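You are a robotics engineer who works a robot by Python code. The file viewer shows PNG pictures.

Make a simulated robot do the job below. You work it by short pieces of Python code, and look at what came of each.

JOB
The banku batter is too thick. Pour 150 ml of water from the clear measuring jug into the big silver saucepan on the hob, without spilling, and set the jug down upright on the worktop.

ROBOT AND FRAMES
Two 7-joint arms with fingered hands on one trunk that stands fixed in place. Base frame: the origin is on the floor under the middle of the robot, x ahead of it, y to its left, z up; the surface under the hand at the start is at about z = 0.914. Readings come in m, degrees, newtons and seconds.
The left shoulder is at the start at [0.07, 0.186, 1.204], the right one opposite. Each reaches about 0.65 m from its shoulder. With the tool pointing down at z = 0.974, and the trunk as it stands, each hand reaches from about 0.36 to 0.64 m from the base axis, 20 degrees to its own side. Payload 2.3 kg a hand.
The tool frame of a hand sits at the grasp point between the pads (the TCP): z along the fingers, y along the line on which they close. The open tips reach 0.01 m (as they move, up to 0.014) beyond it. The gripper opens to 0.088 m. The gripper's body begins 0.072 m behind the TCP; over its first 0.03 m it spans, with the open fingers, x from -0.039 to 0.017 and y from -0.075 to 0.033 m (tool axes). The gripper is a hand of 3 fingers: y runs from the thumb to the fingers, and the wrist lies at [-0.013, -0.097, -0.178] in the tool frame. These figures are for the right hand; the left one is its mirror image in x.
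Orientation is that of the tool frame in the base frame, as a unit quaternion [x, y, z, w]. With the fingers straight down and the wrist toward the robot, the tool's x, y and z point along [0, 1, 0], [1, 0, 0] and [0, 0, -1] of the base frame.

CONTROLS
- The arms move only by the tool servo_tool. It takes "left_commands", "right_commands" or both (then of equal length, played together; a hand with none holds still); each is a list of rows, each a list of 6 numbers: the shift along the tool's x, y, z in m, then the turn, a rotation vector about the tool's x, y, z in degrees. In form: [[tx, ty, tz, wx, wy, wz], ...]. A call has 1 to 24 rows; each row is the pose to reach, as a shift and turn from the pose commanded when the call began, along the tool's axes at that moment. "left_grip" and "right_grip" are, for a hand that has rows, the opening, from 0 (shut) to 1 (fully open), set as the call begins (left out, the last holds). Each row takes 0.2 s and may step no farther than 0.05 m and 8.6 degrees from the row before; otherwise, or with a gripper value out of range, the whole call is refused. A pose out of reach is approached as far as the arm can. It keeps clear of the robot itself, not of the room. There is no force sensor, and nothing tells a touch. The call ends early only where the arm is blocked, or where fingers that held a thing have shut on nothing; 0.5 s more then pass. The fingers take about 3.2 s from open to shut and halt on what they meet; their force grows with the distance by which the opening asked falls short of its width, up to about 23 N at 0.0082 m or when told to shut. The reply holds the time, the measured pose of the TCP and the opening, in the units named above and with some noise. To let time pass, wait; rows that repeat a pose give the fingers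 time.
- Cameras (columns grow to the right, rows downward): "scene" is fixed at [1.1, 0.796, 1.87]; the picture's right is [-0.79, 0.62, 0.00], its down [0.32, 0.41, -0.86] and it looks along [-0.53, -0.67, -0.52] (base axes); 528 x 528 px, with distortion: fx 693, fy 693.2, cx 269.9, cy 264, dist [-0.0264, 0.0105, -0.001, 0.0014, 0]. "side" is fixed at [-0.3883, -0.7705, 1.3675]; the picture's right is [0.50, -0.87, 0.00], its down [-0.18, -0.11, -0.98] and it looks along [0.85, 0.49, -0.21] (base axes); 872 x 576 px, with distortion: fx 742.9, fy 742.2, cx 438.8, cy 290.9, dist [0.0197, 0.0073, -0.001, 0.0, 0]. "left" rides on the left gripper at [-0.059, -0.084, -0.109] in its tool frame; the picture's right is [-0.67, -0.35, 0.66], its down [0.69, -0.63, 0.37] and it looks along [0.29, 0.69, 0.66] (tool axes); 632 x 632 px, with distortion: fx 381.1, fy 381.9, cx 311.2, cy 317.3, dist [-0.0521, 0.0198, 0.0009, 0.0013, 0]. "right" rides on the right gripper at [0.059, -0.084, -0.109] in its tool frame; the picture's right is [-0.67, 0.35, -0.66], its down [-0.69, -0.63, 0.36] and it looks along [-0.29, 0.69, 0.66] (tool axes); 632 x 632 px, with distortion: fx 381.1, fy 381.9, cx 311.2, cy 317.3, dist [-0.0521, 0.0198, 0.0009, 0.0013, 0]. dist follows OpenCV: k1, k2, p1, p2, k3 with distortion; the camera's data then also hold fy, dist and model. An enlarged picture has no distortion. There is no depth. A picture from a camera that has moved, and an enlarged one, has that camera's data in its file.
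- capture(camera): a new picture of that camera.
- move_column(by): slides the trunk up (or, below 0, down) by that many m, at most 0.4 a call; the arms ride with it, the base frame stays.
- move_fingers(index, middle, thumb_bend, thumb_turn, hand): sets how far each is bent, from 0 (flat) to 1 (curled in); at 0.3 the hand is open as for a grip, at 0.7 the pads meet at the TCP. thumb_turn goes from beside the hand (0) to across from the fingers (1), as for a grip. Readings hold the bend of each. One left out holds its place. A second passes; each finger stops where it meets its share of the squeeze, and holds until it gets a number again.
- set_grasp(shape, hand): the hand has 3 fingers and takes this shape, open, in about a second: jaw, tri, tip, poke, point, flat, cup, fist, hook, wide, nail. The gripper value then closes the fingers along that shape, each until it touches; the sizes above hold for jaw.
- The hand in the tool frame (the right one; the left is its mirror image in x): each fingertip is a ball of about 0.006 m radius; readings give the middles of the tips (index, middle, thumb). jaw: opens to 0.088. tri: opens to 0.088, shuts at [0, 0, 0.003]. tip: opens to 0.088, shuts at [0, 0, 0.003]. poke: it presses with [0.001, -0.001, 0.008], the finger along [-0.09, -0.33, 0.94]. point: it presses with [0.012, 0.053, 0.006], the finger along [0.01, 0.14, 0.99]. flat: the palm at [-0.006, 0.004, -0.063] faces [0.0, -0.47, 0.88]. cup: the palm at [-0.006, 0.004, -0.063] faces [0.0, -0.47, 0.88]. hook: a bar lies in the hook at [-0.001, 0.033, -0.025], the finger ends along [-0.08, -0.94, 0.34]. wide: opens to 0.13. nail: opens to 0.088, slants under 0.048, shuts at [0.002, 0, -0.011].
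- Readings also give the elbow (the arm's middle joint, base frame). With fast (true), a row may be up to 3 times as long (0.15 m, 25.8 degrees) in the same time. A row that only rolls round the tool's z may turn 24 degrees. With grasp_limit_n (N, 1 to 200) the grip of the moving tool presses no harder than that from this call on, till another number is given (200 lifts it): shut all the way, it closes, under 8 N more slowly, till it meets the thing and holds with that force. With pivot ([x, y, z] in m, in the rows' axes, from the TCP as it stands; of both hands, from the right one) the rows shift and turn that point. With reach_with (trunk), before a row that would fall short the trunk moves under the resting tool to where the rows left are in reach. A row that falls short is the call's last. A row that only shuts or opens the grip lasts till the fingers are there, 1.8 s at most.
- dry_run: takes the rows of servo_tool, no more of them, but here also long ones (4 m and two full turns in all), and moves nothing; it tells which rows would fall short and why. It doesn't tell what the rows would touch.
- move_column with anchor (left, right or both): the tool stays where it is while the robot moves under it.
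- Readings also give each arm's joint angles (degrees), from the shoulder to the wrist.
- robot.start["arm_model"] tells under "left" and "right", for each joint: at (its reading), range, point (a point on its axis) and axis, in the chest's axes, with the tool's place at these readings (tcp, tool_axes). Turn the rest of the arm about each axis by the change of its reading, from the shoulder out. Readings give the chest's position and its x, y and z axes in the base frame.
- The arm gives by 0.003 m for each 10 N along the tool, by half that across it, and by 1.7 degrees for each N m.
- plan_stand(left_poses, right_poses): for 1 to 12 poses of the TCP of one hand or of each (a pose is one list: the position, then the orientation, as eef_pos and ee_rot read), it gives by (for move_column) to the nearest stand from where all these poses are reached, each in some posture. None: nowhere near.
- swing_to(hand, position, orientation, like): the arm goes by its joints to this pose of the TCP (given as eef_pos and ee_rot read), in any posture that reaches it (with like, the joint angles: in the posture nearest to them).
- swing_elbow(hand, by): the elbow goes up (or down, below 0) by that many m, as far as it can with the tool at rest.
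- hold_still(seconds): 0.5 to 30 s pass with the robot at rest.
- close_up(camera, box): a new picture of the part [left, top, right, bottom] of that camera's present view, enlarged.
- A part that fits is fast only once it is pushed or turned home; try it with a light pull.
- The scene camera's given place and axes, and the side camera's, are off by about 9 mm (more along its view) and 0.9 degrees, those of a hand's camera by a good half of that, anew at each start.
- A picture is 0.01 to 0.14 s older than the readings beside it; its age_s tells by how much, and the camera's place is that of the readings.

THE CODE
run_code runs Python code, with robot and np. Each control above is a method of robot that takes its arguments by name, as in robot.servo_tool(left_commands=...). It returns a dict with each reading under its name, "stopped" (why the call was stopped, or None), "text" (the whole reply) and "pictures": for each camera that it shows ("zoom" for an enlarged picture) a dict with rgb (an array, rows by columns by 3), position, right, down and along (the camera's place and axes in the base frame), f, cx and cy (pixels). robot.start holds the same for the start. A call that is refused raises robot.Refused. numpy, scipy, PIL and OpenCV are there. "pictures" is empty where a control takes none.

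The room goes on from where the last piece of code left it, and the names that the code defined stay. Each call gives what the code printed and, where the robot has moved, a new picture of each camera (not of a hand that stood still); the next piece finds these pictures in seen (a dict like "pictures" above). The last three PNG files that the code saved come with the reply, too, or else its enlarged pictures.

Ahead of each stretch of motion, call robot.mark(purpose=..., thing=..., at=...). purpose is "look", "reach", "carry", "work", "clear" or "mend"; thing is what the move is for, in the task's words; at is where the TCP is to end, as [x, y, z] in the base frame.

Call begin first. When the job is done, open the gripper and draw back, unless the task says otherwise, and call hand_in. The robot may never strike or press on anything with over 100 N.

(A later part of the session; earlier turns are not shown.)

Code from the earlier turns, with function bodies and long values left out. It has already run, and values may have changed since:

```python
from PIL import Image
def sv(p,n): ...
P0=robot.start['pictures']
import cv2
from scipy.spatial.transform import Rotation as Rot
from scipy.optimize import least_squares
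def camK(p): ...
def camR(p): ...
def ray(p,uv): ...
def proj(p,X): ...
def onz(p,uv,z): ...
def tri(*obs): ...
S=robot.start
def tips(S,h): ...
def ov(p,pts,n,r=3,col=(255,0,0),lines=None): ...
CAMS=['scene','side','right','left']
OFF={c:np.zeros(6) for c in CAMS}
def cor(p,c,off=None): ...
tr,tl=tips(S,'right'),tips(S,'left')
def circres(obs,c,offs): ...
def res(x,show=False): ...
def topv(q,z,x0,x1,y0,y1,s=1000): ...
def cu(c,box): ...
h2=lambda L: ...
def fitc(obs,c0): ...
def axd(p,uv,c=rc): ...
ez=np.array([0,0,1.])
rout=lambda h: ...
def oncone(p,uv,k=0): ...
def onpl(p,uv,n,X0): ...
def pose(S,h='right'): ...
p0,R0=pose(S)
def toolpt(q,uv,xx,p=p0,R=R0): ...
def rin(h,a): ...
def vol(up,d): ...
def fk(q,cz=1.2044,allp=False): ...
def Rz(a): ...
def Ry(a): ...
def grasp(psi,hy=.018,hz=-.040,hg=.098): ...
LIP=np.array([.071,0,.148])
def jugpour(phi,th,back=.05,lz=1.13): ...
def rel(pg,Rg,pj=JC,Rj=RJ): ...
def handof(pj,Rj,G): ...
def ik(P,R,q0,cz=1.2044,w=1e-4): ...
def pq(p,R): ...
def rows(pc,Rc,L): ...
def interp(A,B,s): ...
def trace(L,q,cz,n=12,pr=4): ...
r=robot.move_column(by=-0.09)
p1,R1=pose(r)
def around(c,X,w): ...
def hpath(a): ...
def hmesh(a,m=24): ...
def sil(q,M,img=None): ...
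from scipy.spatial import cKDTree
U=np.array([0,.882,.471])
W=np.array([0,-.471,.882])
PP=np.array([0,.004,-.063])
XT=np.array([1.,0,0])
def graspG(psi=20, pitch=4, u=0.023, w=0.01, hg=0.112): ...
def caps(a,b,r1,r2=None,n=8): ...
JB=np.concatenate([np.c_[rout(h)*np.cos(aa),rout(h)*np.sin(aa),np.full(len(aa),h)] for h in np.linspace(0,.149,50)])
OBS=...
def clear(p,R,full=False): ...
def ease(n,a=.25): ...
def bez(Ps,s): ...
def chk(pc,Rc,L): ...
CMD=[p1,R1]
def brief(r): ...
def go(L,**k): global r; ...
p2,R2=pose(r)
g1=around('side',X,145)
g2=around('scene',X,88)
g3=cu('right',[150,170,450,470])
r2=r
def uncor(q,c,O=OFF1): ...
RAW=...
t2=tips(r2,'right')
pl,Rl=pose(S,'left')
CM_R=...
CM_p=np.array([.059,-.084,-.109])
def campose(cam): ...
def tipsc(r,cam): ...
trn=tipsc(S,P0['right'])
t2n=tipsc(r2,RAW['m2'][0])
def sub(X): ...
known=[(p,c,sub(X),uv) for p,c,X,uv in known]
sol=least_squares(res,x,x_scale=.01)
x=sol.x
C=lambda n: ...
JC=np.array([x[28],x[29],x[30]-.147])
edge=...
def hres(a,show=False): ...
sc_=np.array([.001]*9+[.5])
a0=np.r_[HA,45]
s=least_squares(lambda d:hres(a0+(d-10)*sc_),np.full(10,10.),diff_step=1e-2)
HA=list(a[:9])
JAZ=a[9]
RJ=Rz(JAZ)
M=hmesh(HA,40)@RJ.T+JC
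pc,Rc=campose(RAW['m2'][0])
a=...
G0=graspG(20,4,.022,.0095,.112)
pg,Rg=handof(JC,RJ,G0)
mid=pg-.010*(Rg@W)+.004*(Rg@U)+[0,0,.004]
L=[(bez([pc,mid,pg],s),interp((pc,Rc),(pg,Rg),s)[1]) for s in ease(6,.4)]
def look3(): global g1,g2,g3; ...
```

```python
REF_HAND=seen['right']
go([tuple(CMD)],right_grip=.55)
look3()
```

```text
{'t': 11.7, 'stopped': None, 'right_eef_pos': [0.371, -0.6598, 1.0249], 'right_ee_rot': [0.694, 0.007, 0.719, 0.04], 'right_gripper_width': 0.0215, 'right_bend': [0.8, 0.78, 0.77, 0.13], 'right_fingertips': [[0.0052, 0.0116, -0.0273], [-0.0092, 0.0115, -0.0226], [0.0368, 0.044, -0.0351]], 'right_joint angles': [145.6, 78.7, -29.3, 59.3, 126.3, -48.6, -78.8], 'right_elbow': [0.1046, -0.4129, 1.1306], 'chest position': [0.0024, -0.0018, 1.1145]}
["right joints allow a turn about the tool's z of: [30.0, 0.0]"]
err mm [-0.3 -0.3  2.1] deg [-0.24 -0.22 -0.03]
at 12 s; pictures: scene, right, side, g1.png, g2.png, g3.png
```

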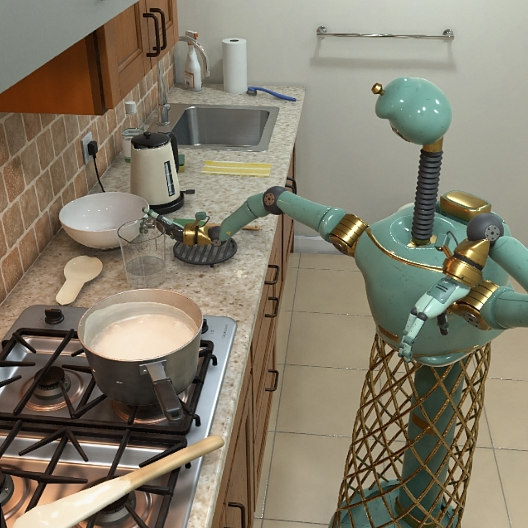

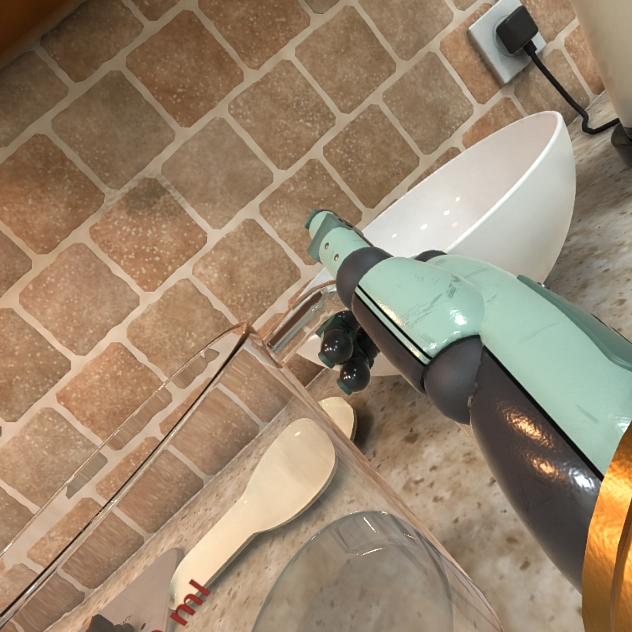

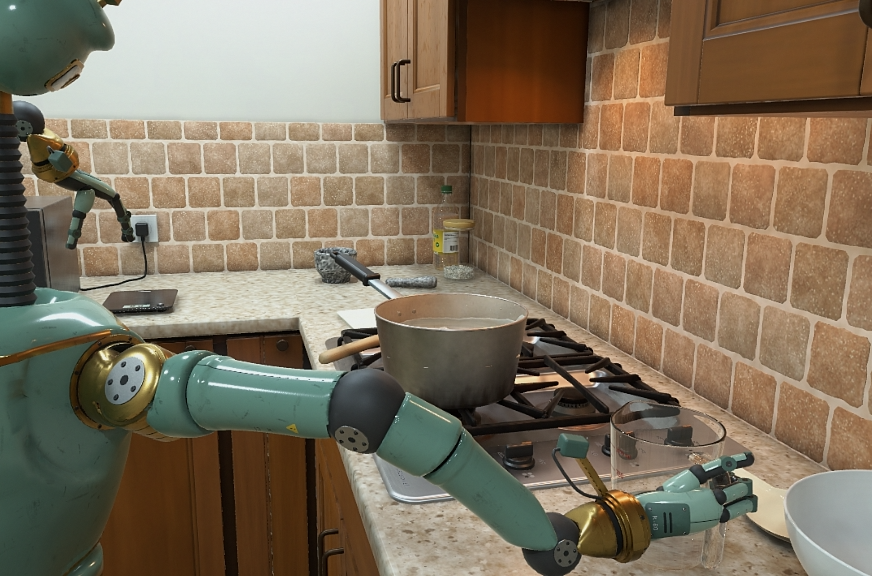

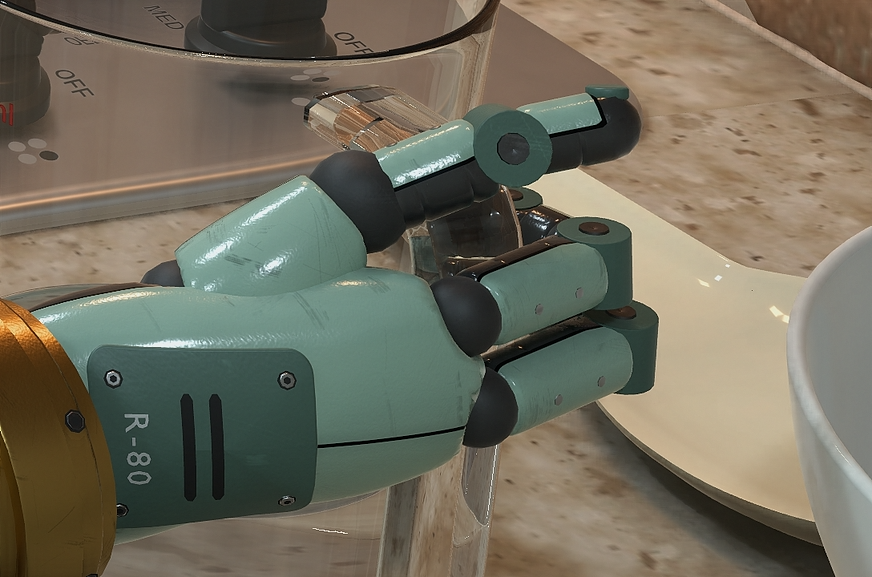

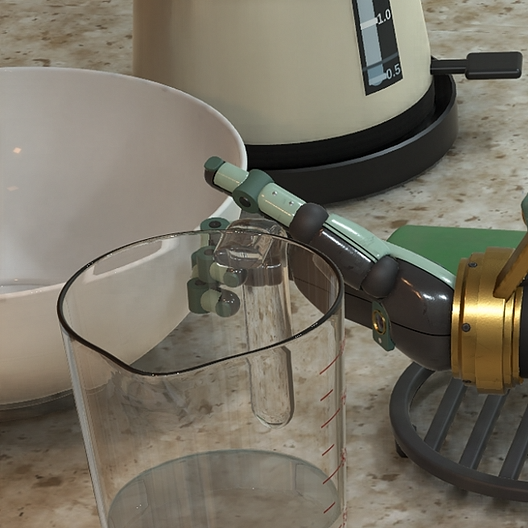

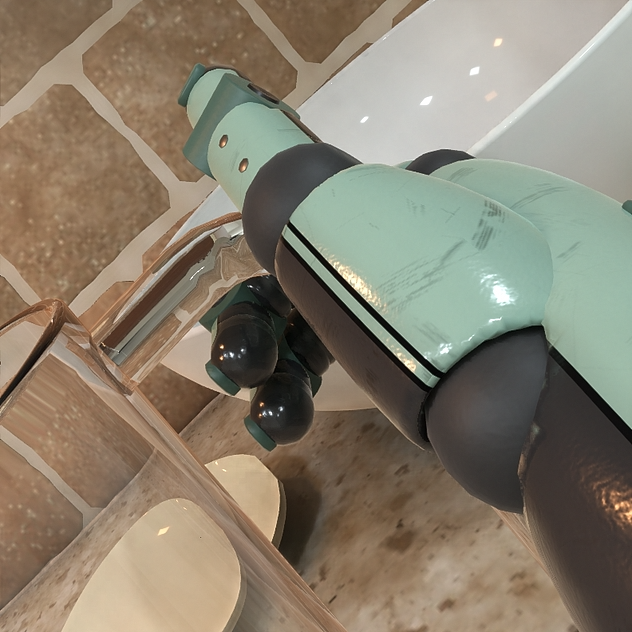

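```python
go([tuple(CMD)],right_grip=0.)
look3()
```

```text
{'t': 12.8, 'stopped': None, 'right_eef_pos': [0.3708, -0.659, 1.0241], 'right_ee_rot': [0.694, 0.007, 0.719, 0.04], 'right_gripper_width': 0.0097, 'right_bend': [0.88, 0.87, 0.78, 0.13], 'right_fingertips': [[0.0063, 0.0058, -0.036], [-0.0085, 0.0041, -0.0349], [0.0368, 0.044, -0.0351]], 'right_joint angles': [145.6, 78.7, -29.3, 59.4, 126.3, -48.6, -78.9], 'right_elbow': [0.108, -0.4134, 1.129], 'chest position': [0.0025, -0.0019, 1.1145]}
["right joints allow a turn about the tool's z of: [30.0, 0.0]"]
err mm [-0.5  0.5  1.3] deg [-0.24 -0.22 -0.03]
at 13 s; pictures: scene, right, side, g1.png, g2.png, g3.png
```

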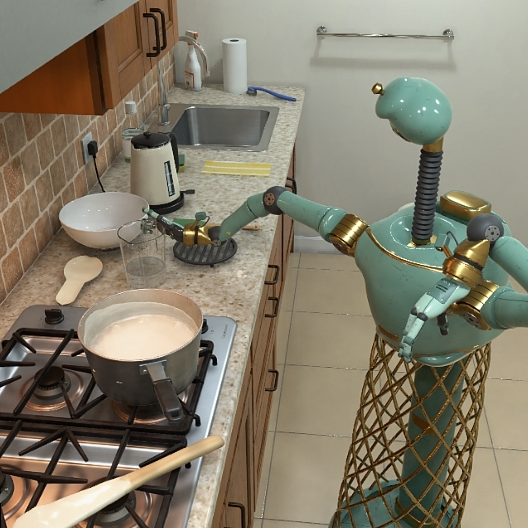

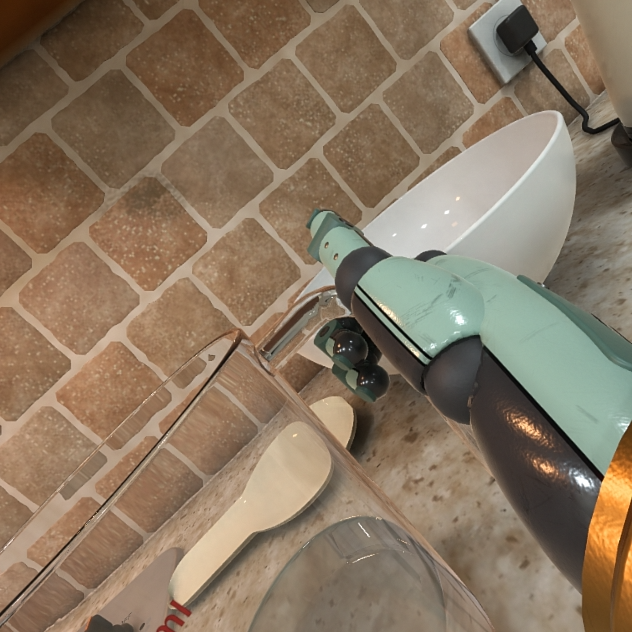

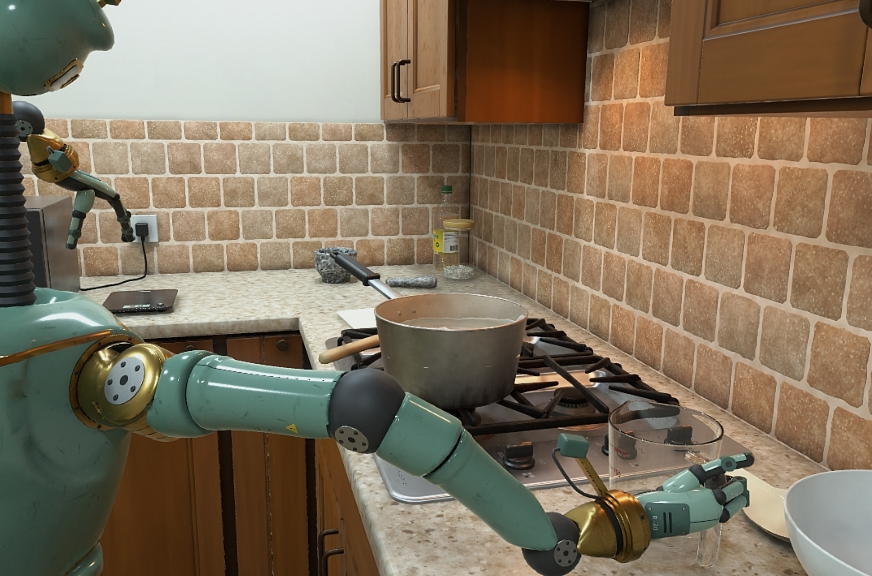

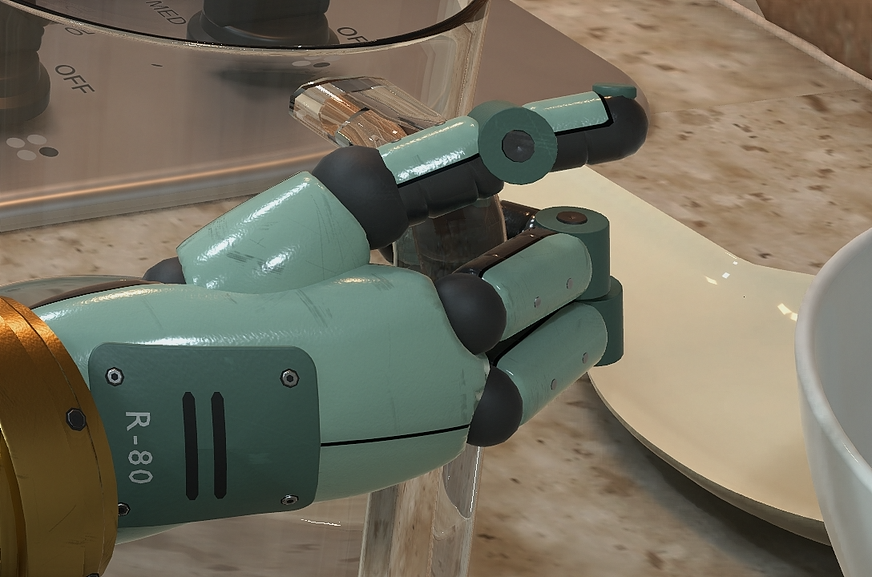

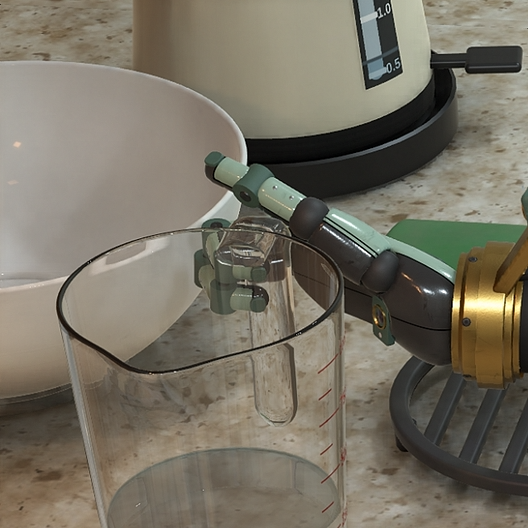

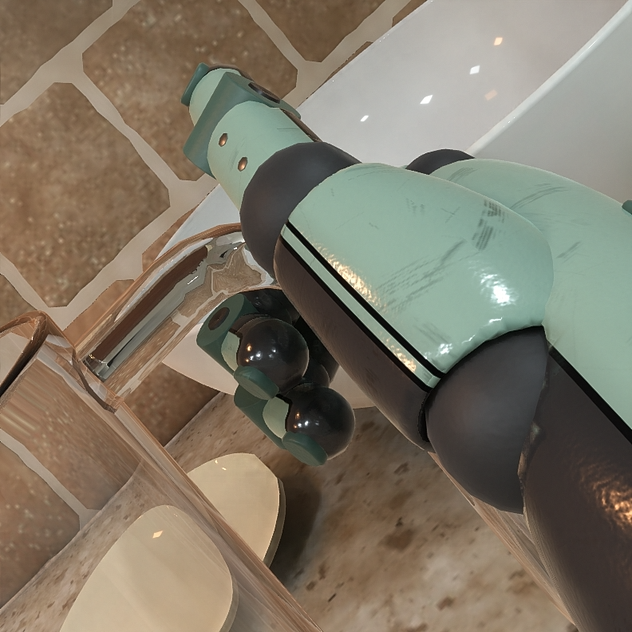

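```python
GRASP=tuple(CMD)
robot.mark(purpose='carry',thing='clear measuring jug',at=[.60,-.36,1.23])
L=[(pg+np.array([0,0.003,.04])*s,Rg) for s in ease(7,.4)]
go(L)
def look3(X=None):
    global g1,g2,g3
    p,R=pose(r)
    if X is None: X=p+R@(G0[1].T@(np.array([-.015,0,.075])-G0[0]))
    g1=around('side',X,300);g2=around('scene',X,120);g3=cu('right',[220,180,520,480])
    sv(g1,'g1.png');sv(g2,'g2.png');sv(g3,'g3.png')
look3()
```

```text
{'t': 14.7, 'stopped': None, 'right_eef_pos': [0.3709, -0.6564, 1.0629], 'right_ee_rot': [0.693, 0.007, 0.719, 0.043], 'right_gripper_width': 0.0, 'right_bend': [0.97, 0.98, 0.79, 0.13], 'right_fingertips': [[0.0057, 0.0014, -0.0466], [-0.009, 0.004, -0.046], [0.0332, 0.0442, -0.036]], 'right_joint angles': [153.9, 67.5, -46.0, 67.3, 134.2, -51.7, -74.5], 'right_elbow': [0.1173, -0.4019, 1.1725], 'chest position': [0.0046, -0.0029, 1.1137]}
["right joints allow a turn about the tool's z of: [30.0, -20.0]"]
err mm [-0.4  0.1  0.1] deg [-0.49 -0.3  -0.27]
at 15 s; pictures: scene, right, side, g1.png, g2.png, g3.png
```

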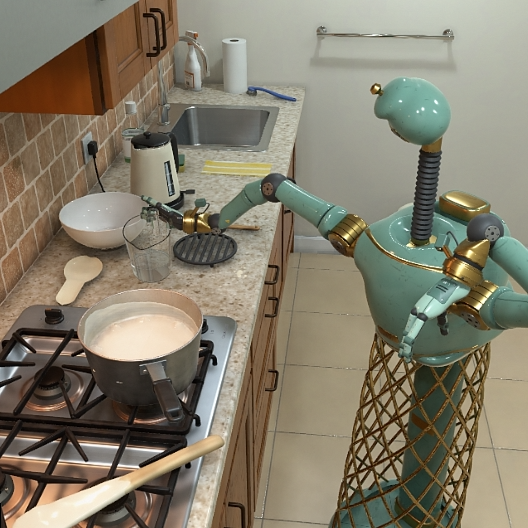

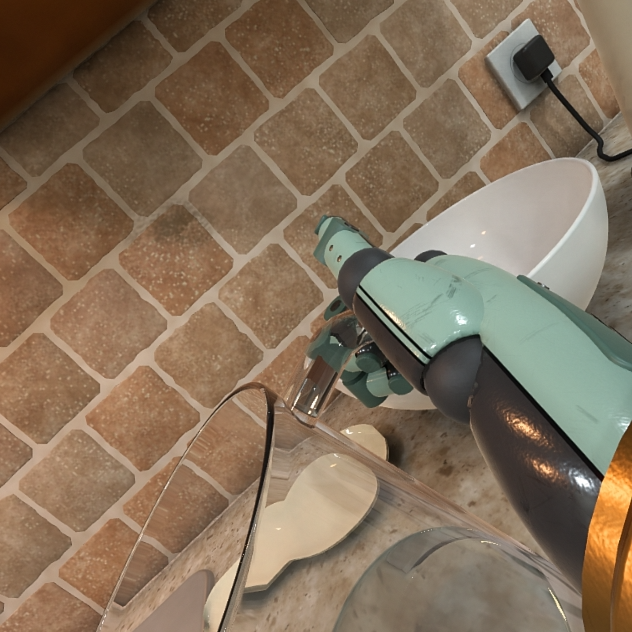

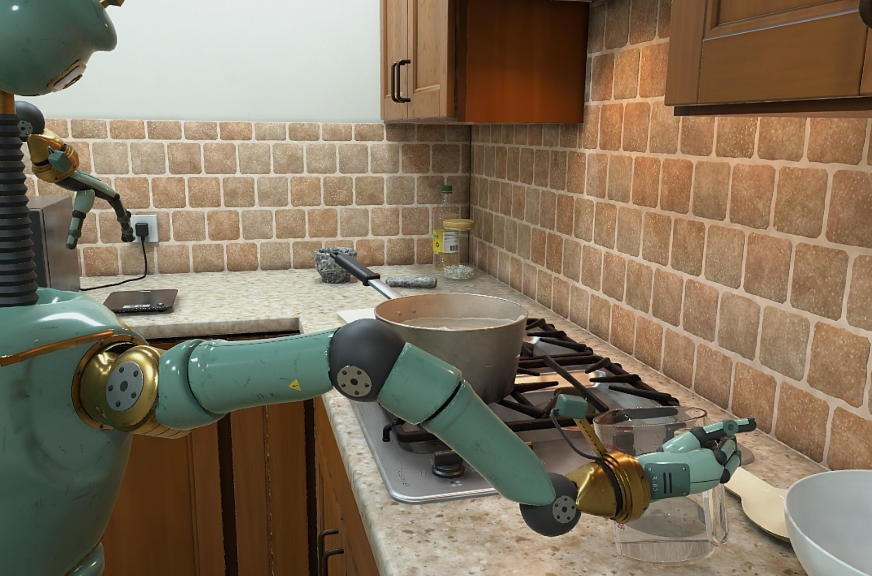

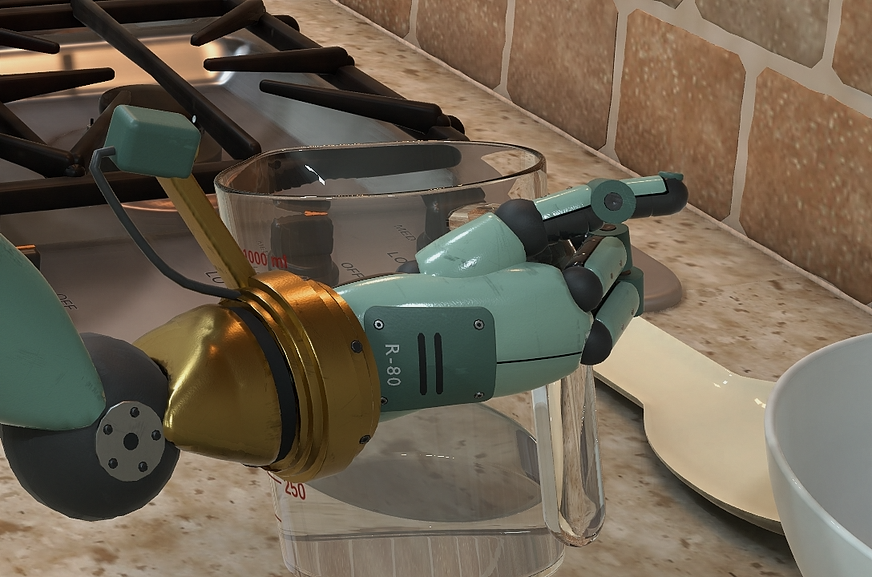

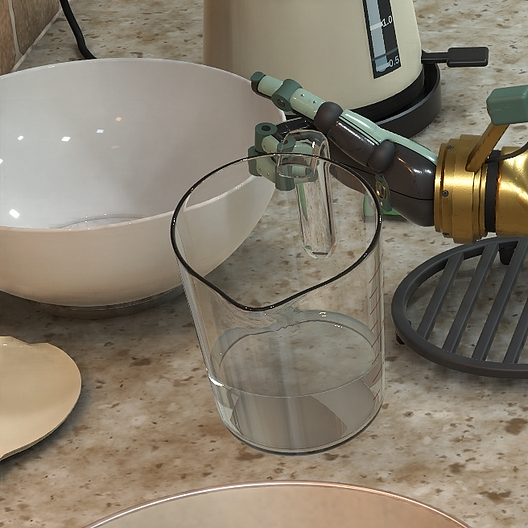

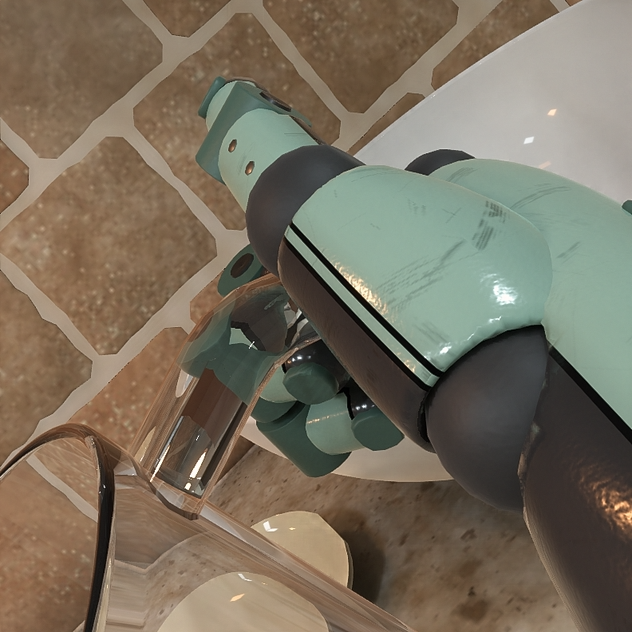

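```python
ang=np.radians(np.linspace(-180,180,721))
def rimr(a): return .0588+.0125*np.exp(-(a/np.radians(17))**2)
RIM=np.c_[rimr(ang)*np.cos(ang),rimr(ang)*np.sin(ang),np.full(len(ang),.147)]
def ring(rr,h): return np.c_[rr*np.cos(ang),rr*np.sin(ang),np.full(len(ang),h)]
def curveres(q,X,uvs):
    Uv=proj(q,X);sc=np.linalg.norm(X.mean(0)-q['position'])/q['f'];out=[]
    for uv in uvs:
        i=np.argmin(np.linalg.norm((Uv[:-1]+Uv[1:])/2-uv,axis=1));t=Uv[i+1]-Uv[i];t=t/np.linalg.norm(t);d=np.array(uv)-Uv[i]
        out.append((d[0]*t[1]-d[1]*t[0])*sc*1000)
    return out
def silres(q,pj,Rj,uvs):
    out=[]
    for uv in uvs:
        o,v=ray(q,uv);o=Rj.T@(o-pj);v=Rj.T@v;t=-(o[:2]@v[:2])/(v[:2]@v[:2]);X=o+(t+np.linspace(-.02,.02,201))[:,None]*v
        out.append((np.hypot(X[:,0],X[:,1])-rout(X[:,2])).min()*1000)
    return out
def fitjug(obs,pj,Rj):
    def un(d): return pj+d[:3]/1000,Rot.from_rotvec(np.radians(d[3:6])).as_matrix()@Rj
    def f(d):
        p,R=un(d-10);out=[]
        for q,kind,uvs in obs:
            if isinstance(kind,str): out+=silres(q,p,R,uvs)
            elif np.ndim(kind)==1:
                X=p+R@kind;out+=list((proj(q,X)[0]-uvs)*np.linalg.norm(X-q['position'])/q['f']*1000)
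            else: out+=curveres(q,kind@R.T+p,uvs)
        return np.array(out)
    s=least_squares(f,np.full(6,10.),diff_step=1e-3,loss='soft_l1');print('res',np.round(s.fun,1));return un(s.x-10)
def jdesc(p,R):
    print('base',p,'yaw,pitch,roll',np.round(Rot.from_matrix(R).as_euler('ZYX',degrees=True),2),'tilt',round(np.degrees(np.arccos(R[2,2])),2),'lowest',(ring(.049,0)@R.T+p)[:,2].min().round(4),'lip',p+R@LIP)
def jov(q,p,R,n,extra=[]):
    qq=dict(q);qq['rgb']=sil(q,hmesh(HA)@R.T+p);ov(qq,None,n,lines=[RIM@R.T+p,ring(.05,.003)@R.T+p]+extra)
HA=[.1358,.1345,.0972,.0942,.037,.0166,.0111,.0051,0]
HB_=np.array([-.094,0,.031])
obs=[(g1,RIM,[(218,185),(250,194),(320,199),(400,196),(480,186),(530,172),(543,158),(500,145),(430,141),(360,143)]),
(g2,RIM,[(173,230),(185,195),(220,169),(260,156),(340,165),(372,190),(380,225),(360,260),(320,284),(280,302),(250,310),(225,296),(195,271)]),
(g1,HB_,(581,541)),(g2,HB_,(319,254)),(g2,'s',[(192,320),(212,400),(383,300),(385,380)]),(g1,'s',[(228,240),(281,550)]),
(cor(seen['right'],'right'),RIM,[(110,605),(140,532),(180,457),(220,404),(250,386),(270,400),(267,460),(250,550),(230,620)])]
pj,Rj=fitjug(obs,JC+[-.02,0,.012],Rz(50)@Ry(12));jdesc(pj,Rj)
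pc,Rc=campose(seen['right'])
for h in(.04,.08,.10,.12):
    t=Rc.T@(pj+Rj@[-.0942-.003*(h-.037)/.097,0,h]-pc)-PP;print(h,'x,u,w',np.array([t[0],t@U,t@W]))
print('e,n,z in x,u,w',np.c_[XT,U,W].T@Rc.T@Rj)
for t in r['right_fingertips']: t=np.array(t)-PP;print(np.array([t[0],t@U,t@W]))
jov(g1,pj,Rj,'o1.png');jov(g2,pj,Rj,'o2.png')
g4=around('scene',pc+Rc@[0,0,-.04],70);sv(g4,'g4.png')
```

```text
res [ 0.2  1.1  0.8  0.5 -0.  -0.3 -0.6  0.3 -0.1 -0.6  0.2 -0.1  0.7  0.5
  0.4 -0.2 -0.3 -0.1  0.1  0.4 -1.2 -1.3  0.1  0.4  2.3  0.5  0.8  0.5
  0.6  0.9  1.9 -0.9  0.9  0.5 -0.9 -1.4 -1.1  0.  -0.9  0.  -0.8 -1.3]
base [ 0.3642 -0.6236  0.9233] yaw,pitch,roll [48.43 14.99 -2.4 ] tilt 15.17 lowest 0.9105 lip [ 0.4305 -0.5396  1.0478]
0.04 x,u,w [-0.0751  0.017  -0.0093]
0.08 x,u,w [-0.036   0.0149 -0.0013]
0.1 x,u,w [-0.0164  0.0138  0.0027]
0.12 x,u,w [0.0032 0.0127 0.0067]
e,n,z in x,u,w [[-0.2341  0.0322  0.9717]
 [-0.3963 -0.9157 -0.0652]
 [ 0.8877 -0.4003  0.2271]]
[0.0057 0.0054 0.0157]
[-0.009  0.008  0.015]
[0.0332 0.0482 0.0049]
at 15 s; pictures: o1.png, o2.png, g4.png
```

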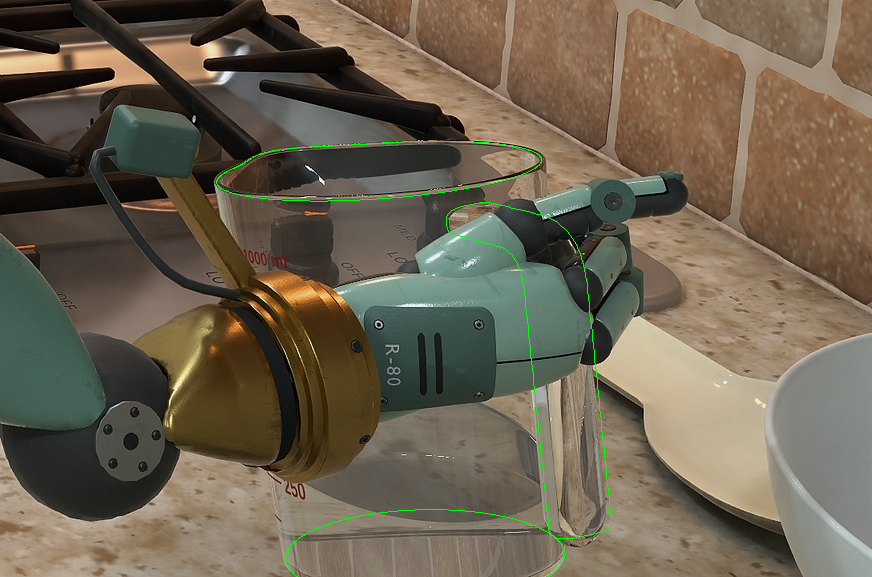

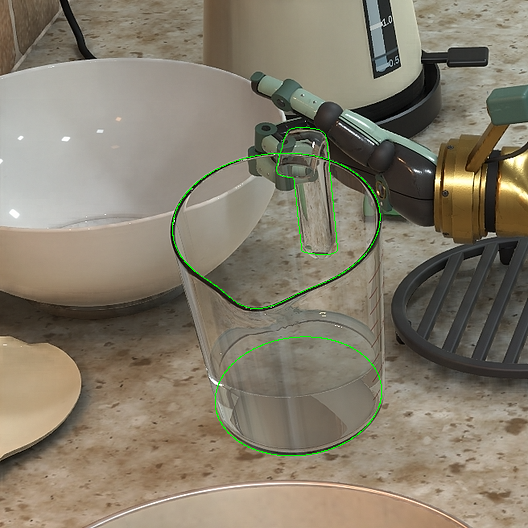

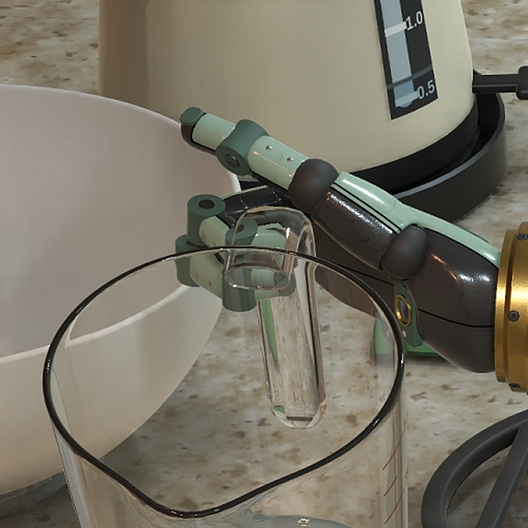

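```python
def about(P,piv,rv,sh=np.zeros(3)):
    Q=Rot.from_rotvec(np.radians(rv)).as_matrix();return piv+Q@(P[0]-piv)+sh,Q@P[1]
piv=pj+Rj@[-.096,0,.115]
ax=np.cross(Rj[:,2],ez);ax/=np.linalg.norm(ax);print(ax)
G1=rel(pc,Rc,pj,Rj)
start=tuple(CMD)
L=[about(start,piv,ax*17*s,np.array([0,0,.004])*s) for s in ease(8,.4)]
print(clear(*L[-1]))
robot.mark(purpose='mend',thing='clear measuring jug',at=[float(v) for v in L[-1][0]])
go(L)
def jugof(P,G):
    R=P[1]@G[1].T;return P[0]-R@G[0],R
def look4(G,wside=300,wscene=120):
    global g1,g2,g3,pc,Rc,pj,Rj
    raw=robot.capture(camera='right')['pictures']['right'];g3=cor(raw,'right');pc,Rc=campose(raw)
    pj,Rj=jugof((pc,Rc),G);X=pj+Rj@[-.012,0,.075]
    g1=around('side',X,wside);g2=around('scene',X,wscene)
    jov(g1,pj,Rj,'g1.png');jov(g2,pj,Rj,'g2.png');print('predicted:');jdesc(pj,Rj)
look4(G1)
g4=cu('right',[220,180,520,480]);sv(g4,'g4.png')
```

```text
[ 0.8447 -0.5352  0.    ]
{'handle': ('middle', 3.2), 'body': ('middle', 17.2), 'bowl': ('middle', 37.2), 'trivet': ('wrist', 79.4)}
{'t': 16.7, 'stopped': None, 'right_eef_pos': [0.3689, -0.6591, 1.0789], 'right_ee_rot': [0.635, -0.083, 0.766, -0.049], 'right_gripper_width': 0.0, 'right_bend': [1.0, 1.0, 0.77, 0.13], 'right_fingertips': [[0.0063, -0.0037, -0.0529], [-0.0091, -0.0001, -0.054], [0.0416, 0.04, -0.0346]], 'right_joint angles': [152.8, 62.3, -49.4, 70.5, 137.0, -50.9, -54.5], 'right_elbow': [0.1242, -0.3967, 1.1884], 'chest position': [0.005, -0.003, 1.1138]}
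["right joints allow a turn about the tool's z of: [30.0, -30.0]"]
err mm [-0.9 -0.3  1.3] deg [-0.31 -0.13  0.33]
predicted:
base [ 0.3828 -0.5917  0.9517] yaw,pitch,roll [49.31 -1.63  0.57] tilt 1.73 lowest 0.9502 lip [ 0.4275 -0.542   1.1017]
at 17 s; pictures: scene, right, side, g1.png, g2.png, g4.png
```

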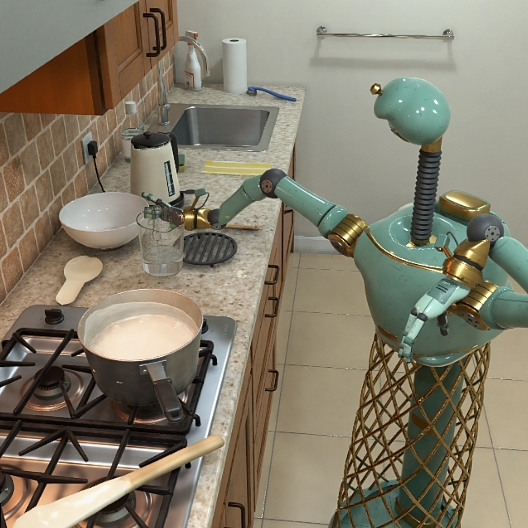

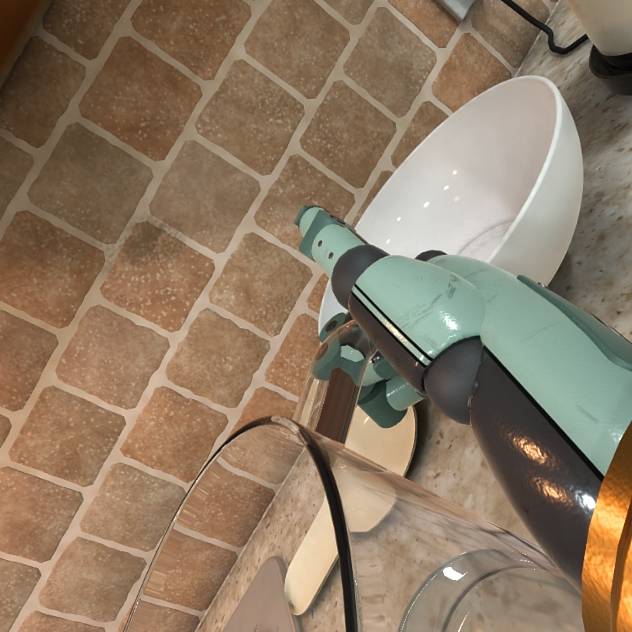

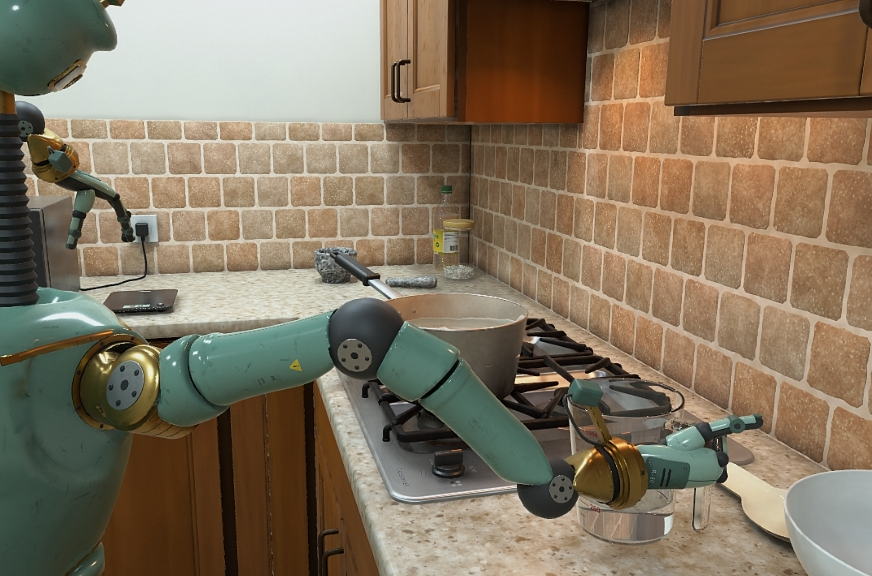

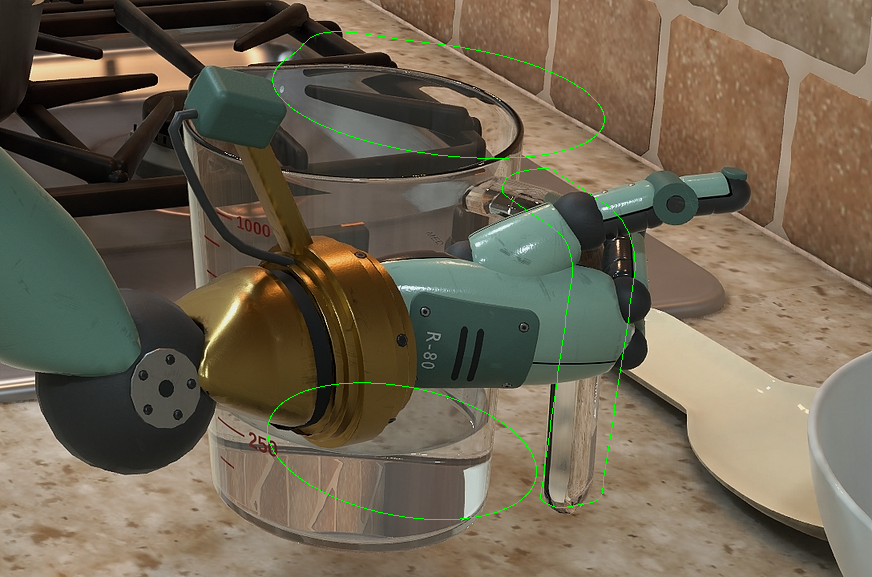

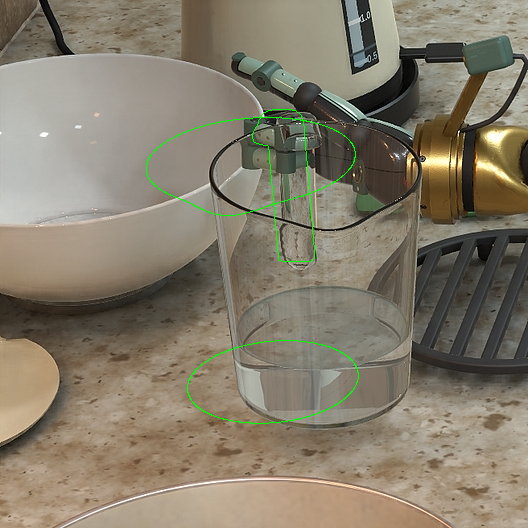

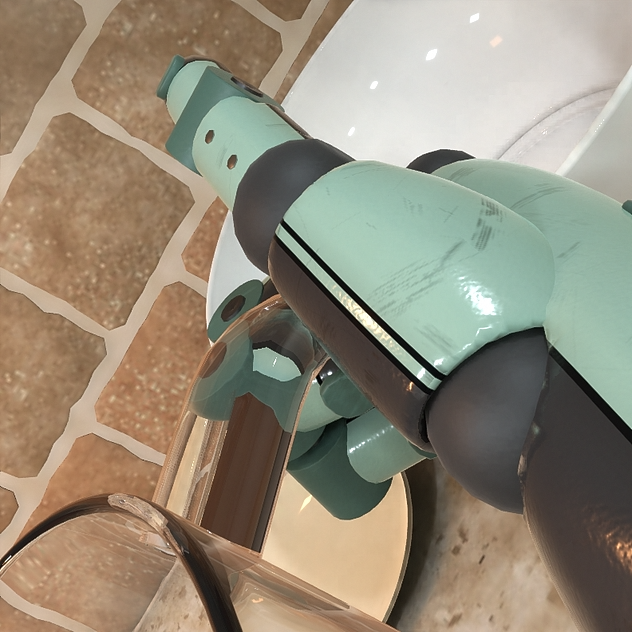

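```python
obs=[(g1,RIM,[(300,170),(380,178),(450,174),(500,160),(521,135),(500,106),(450,85),(390,72)]),
(g2,RIM,[(212,172),(225,151),(340,124),(390,139),(418,170),(400,195),(370,215),(338,229),(300,222),(255,211),(222,193)]),
(g1,HB_,(566,511)),(g2,HB_,(299,267)),(g2,'s',[(221,260),(236,370),(418,240),(412,370)]),(g1,'s',[(195,200),(213,470),(492,440)]),
(g3,RIM,[(131,615),(160,545),(200,475),(235,437),(270,420),(300,432),(325,470),(343,540),(351,620)])]
pj,Rj=fitjug(obs,pj+[-.03,.02,-.01],Rz(72));jdesc(pj,Rj)
def inhand():
    for h in(.08,.10,.12):
        t=Rc.T@(pj+Rj@[-.0942-.003*(h-.037)/.097,0,h]-pc)-PP;print(h,'x,u,w',np.array([t[0],t@U,t@W]))
    print('e,n,z in x,u,w',np.c_[XT,U,W].T@Rc.T@Rj)
    for t in r['right_fingertips']: t=np.array(t)-PP;print(np.array([t[0],t@U,t@W]))
inhand()
G2=rel(pc,Rc,pj,Rj)
old=g3
look4(G2)
print(np.abs(old['rgb'].astype(float)-g3['rgb']).mean())
ov(g3,None,'g3.png',lines=[RIM[:150]@Rj.T+pj,RIM[-150:]@Rj.T+pj])
```

```text
res [ 2.2  1.6  0.8 -0.1  0.2  0.8  1.   0.7  0.7  1.5  0.9  2.3  0.9  0.7
 -0.8 -0.5  0.4  0.   0.4  0.9  0.7 -0.1 -1.2  0.2  0.3  0.6  1.  -1.5
 -1.4  0.6 -0.5 -1.  -1.  -0.5 -0.4 -0.2 -0.5 -0.4  0.1]
base [ 0.3561 -0.5785  0.9467] yaw,pitch,roll [67.63  1.58 -1.92] tilt 2.48 lowest 0.9446 lip [ 0.38   -0.5072  1.0927]
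0.08 x,u,w [-0.0358  0.0118 -0.0016]
0.1 x,u,w [-0.0164  0.0096  0.0029]
0.12 x,u,w [0.0029 0.0074 0.0074]
e,n,z in x,u,w [[-0.2678  0.0716  0.9608]
 [-0.6591 -0.7409 -0.1285]
 [ 0.7026 -0.6677  0.2456]]
[ 0.0063 -0.002   0.0125]
[-0.0091  0.0006  0.0099]
[0.0416 0.0451 0.0081]
predicted:
base [ 0.3561 -0.5785  0.9467] yaw,pitch,roll [67.63  1.58 -1.92] tilt 2.48 lowest 0.9446 lip [ 0.38   -0.5072  1.0927]
33.5963938070822
at 17 s; pictures: g1.png, g2.png, g3.png
```

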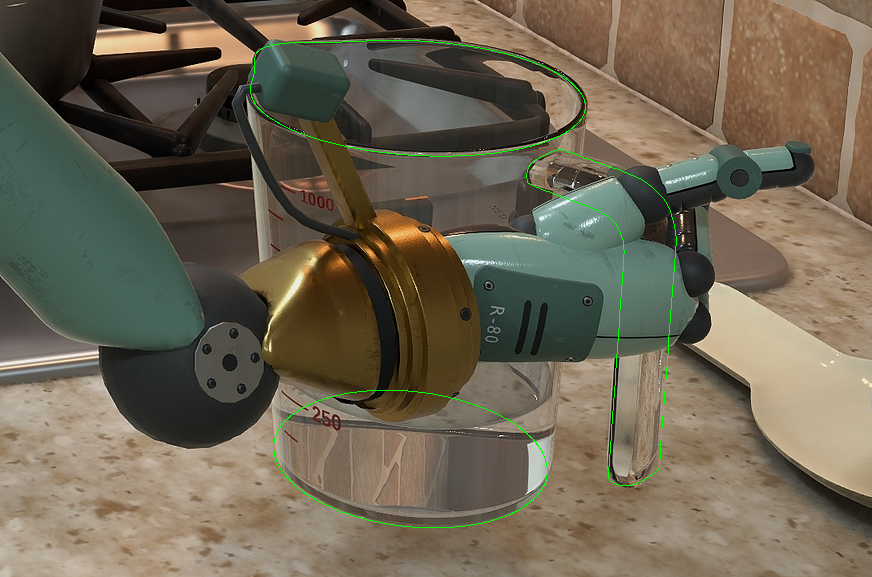

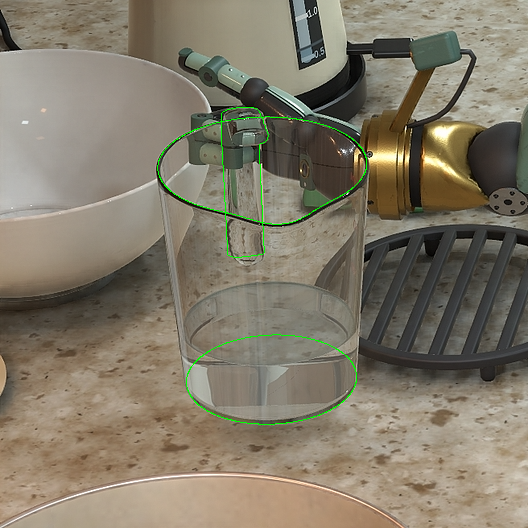

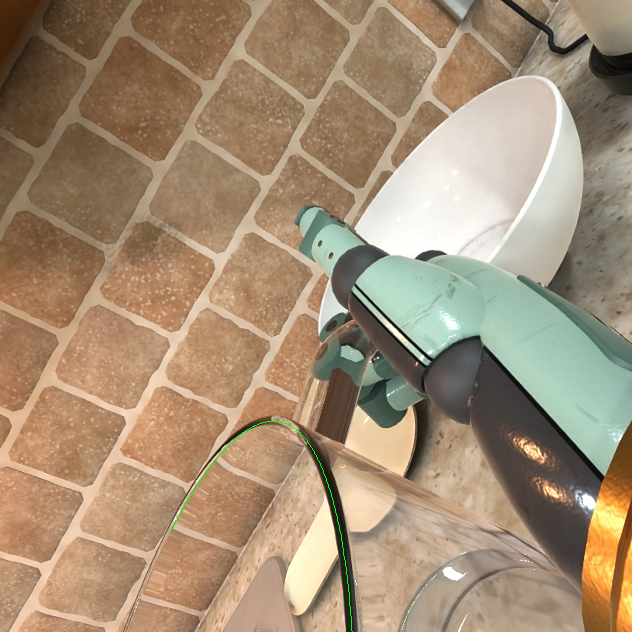

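```python
A=np.array(robot.capture(camera='right')['pictures']['right']['rgb']).copy()
r=robot.hold_still(seconds=1.0);brief(r)
look4(G2)
B=np.array(g3['rgb']);print(np.abs(A.astype(float)-B).mean())
ov(g3,None,'g3.png',lines=[RIM[:150]@Rj.T+pj,RIM[-150:]@Rj.T+pj])
```

```text
{'t': 17.7, 'stopped': None, 'right_eef_pos': [0.3686, -0.6593, 1.0788], 'right_ee_rot': [0.635, -0.084, 0.766, -0.049], 'right_gripper_width': 0.0, 'right_bend': [1.0, 1.0, 0.77, 0.13], 'right_fingertips': [[0.0063, -0.0037, -0.0529], [-0.0084, -0.0013, -0.0537], [0.0416, 0.04, -0.0346]], 'right_joint angles': [152.9, 62.3, -49.4, 70.5, 137.0, -50.9, -54.5], 'right_elbow': [0.1242, -0.3967, 1.1884], 'chest position': [0.0048, -0.0031, 1.1138]}
predicted:
base [ 0.3558 -0.5786  0.9466] yaw,pitch,roll [67.62  1.6  -1.91] tilt 2.49 lowest 0.9445 lip [ 0.3798 -0.5073  1.0925]
3.819577691876302
at 18 s; pictures: scene, side, g1.png, g2.png, g3.png
```

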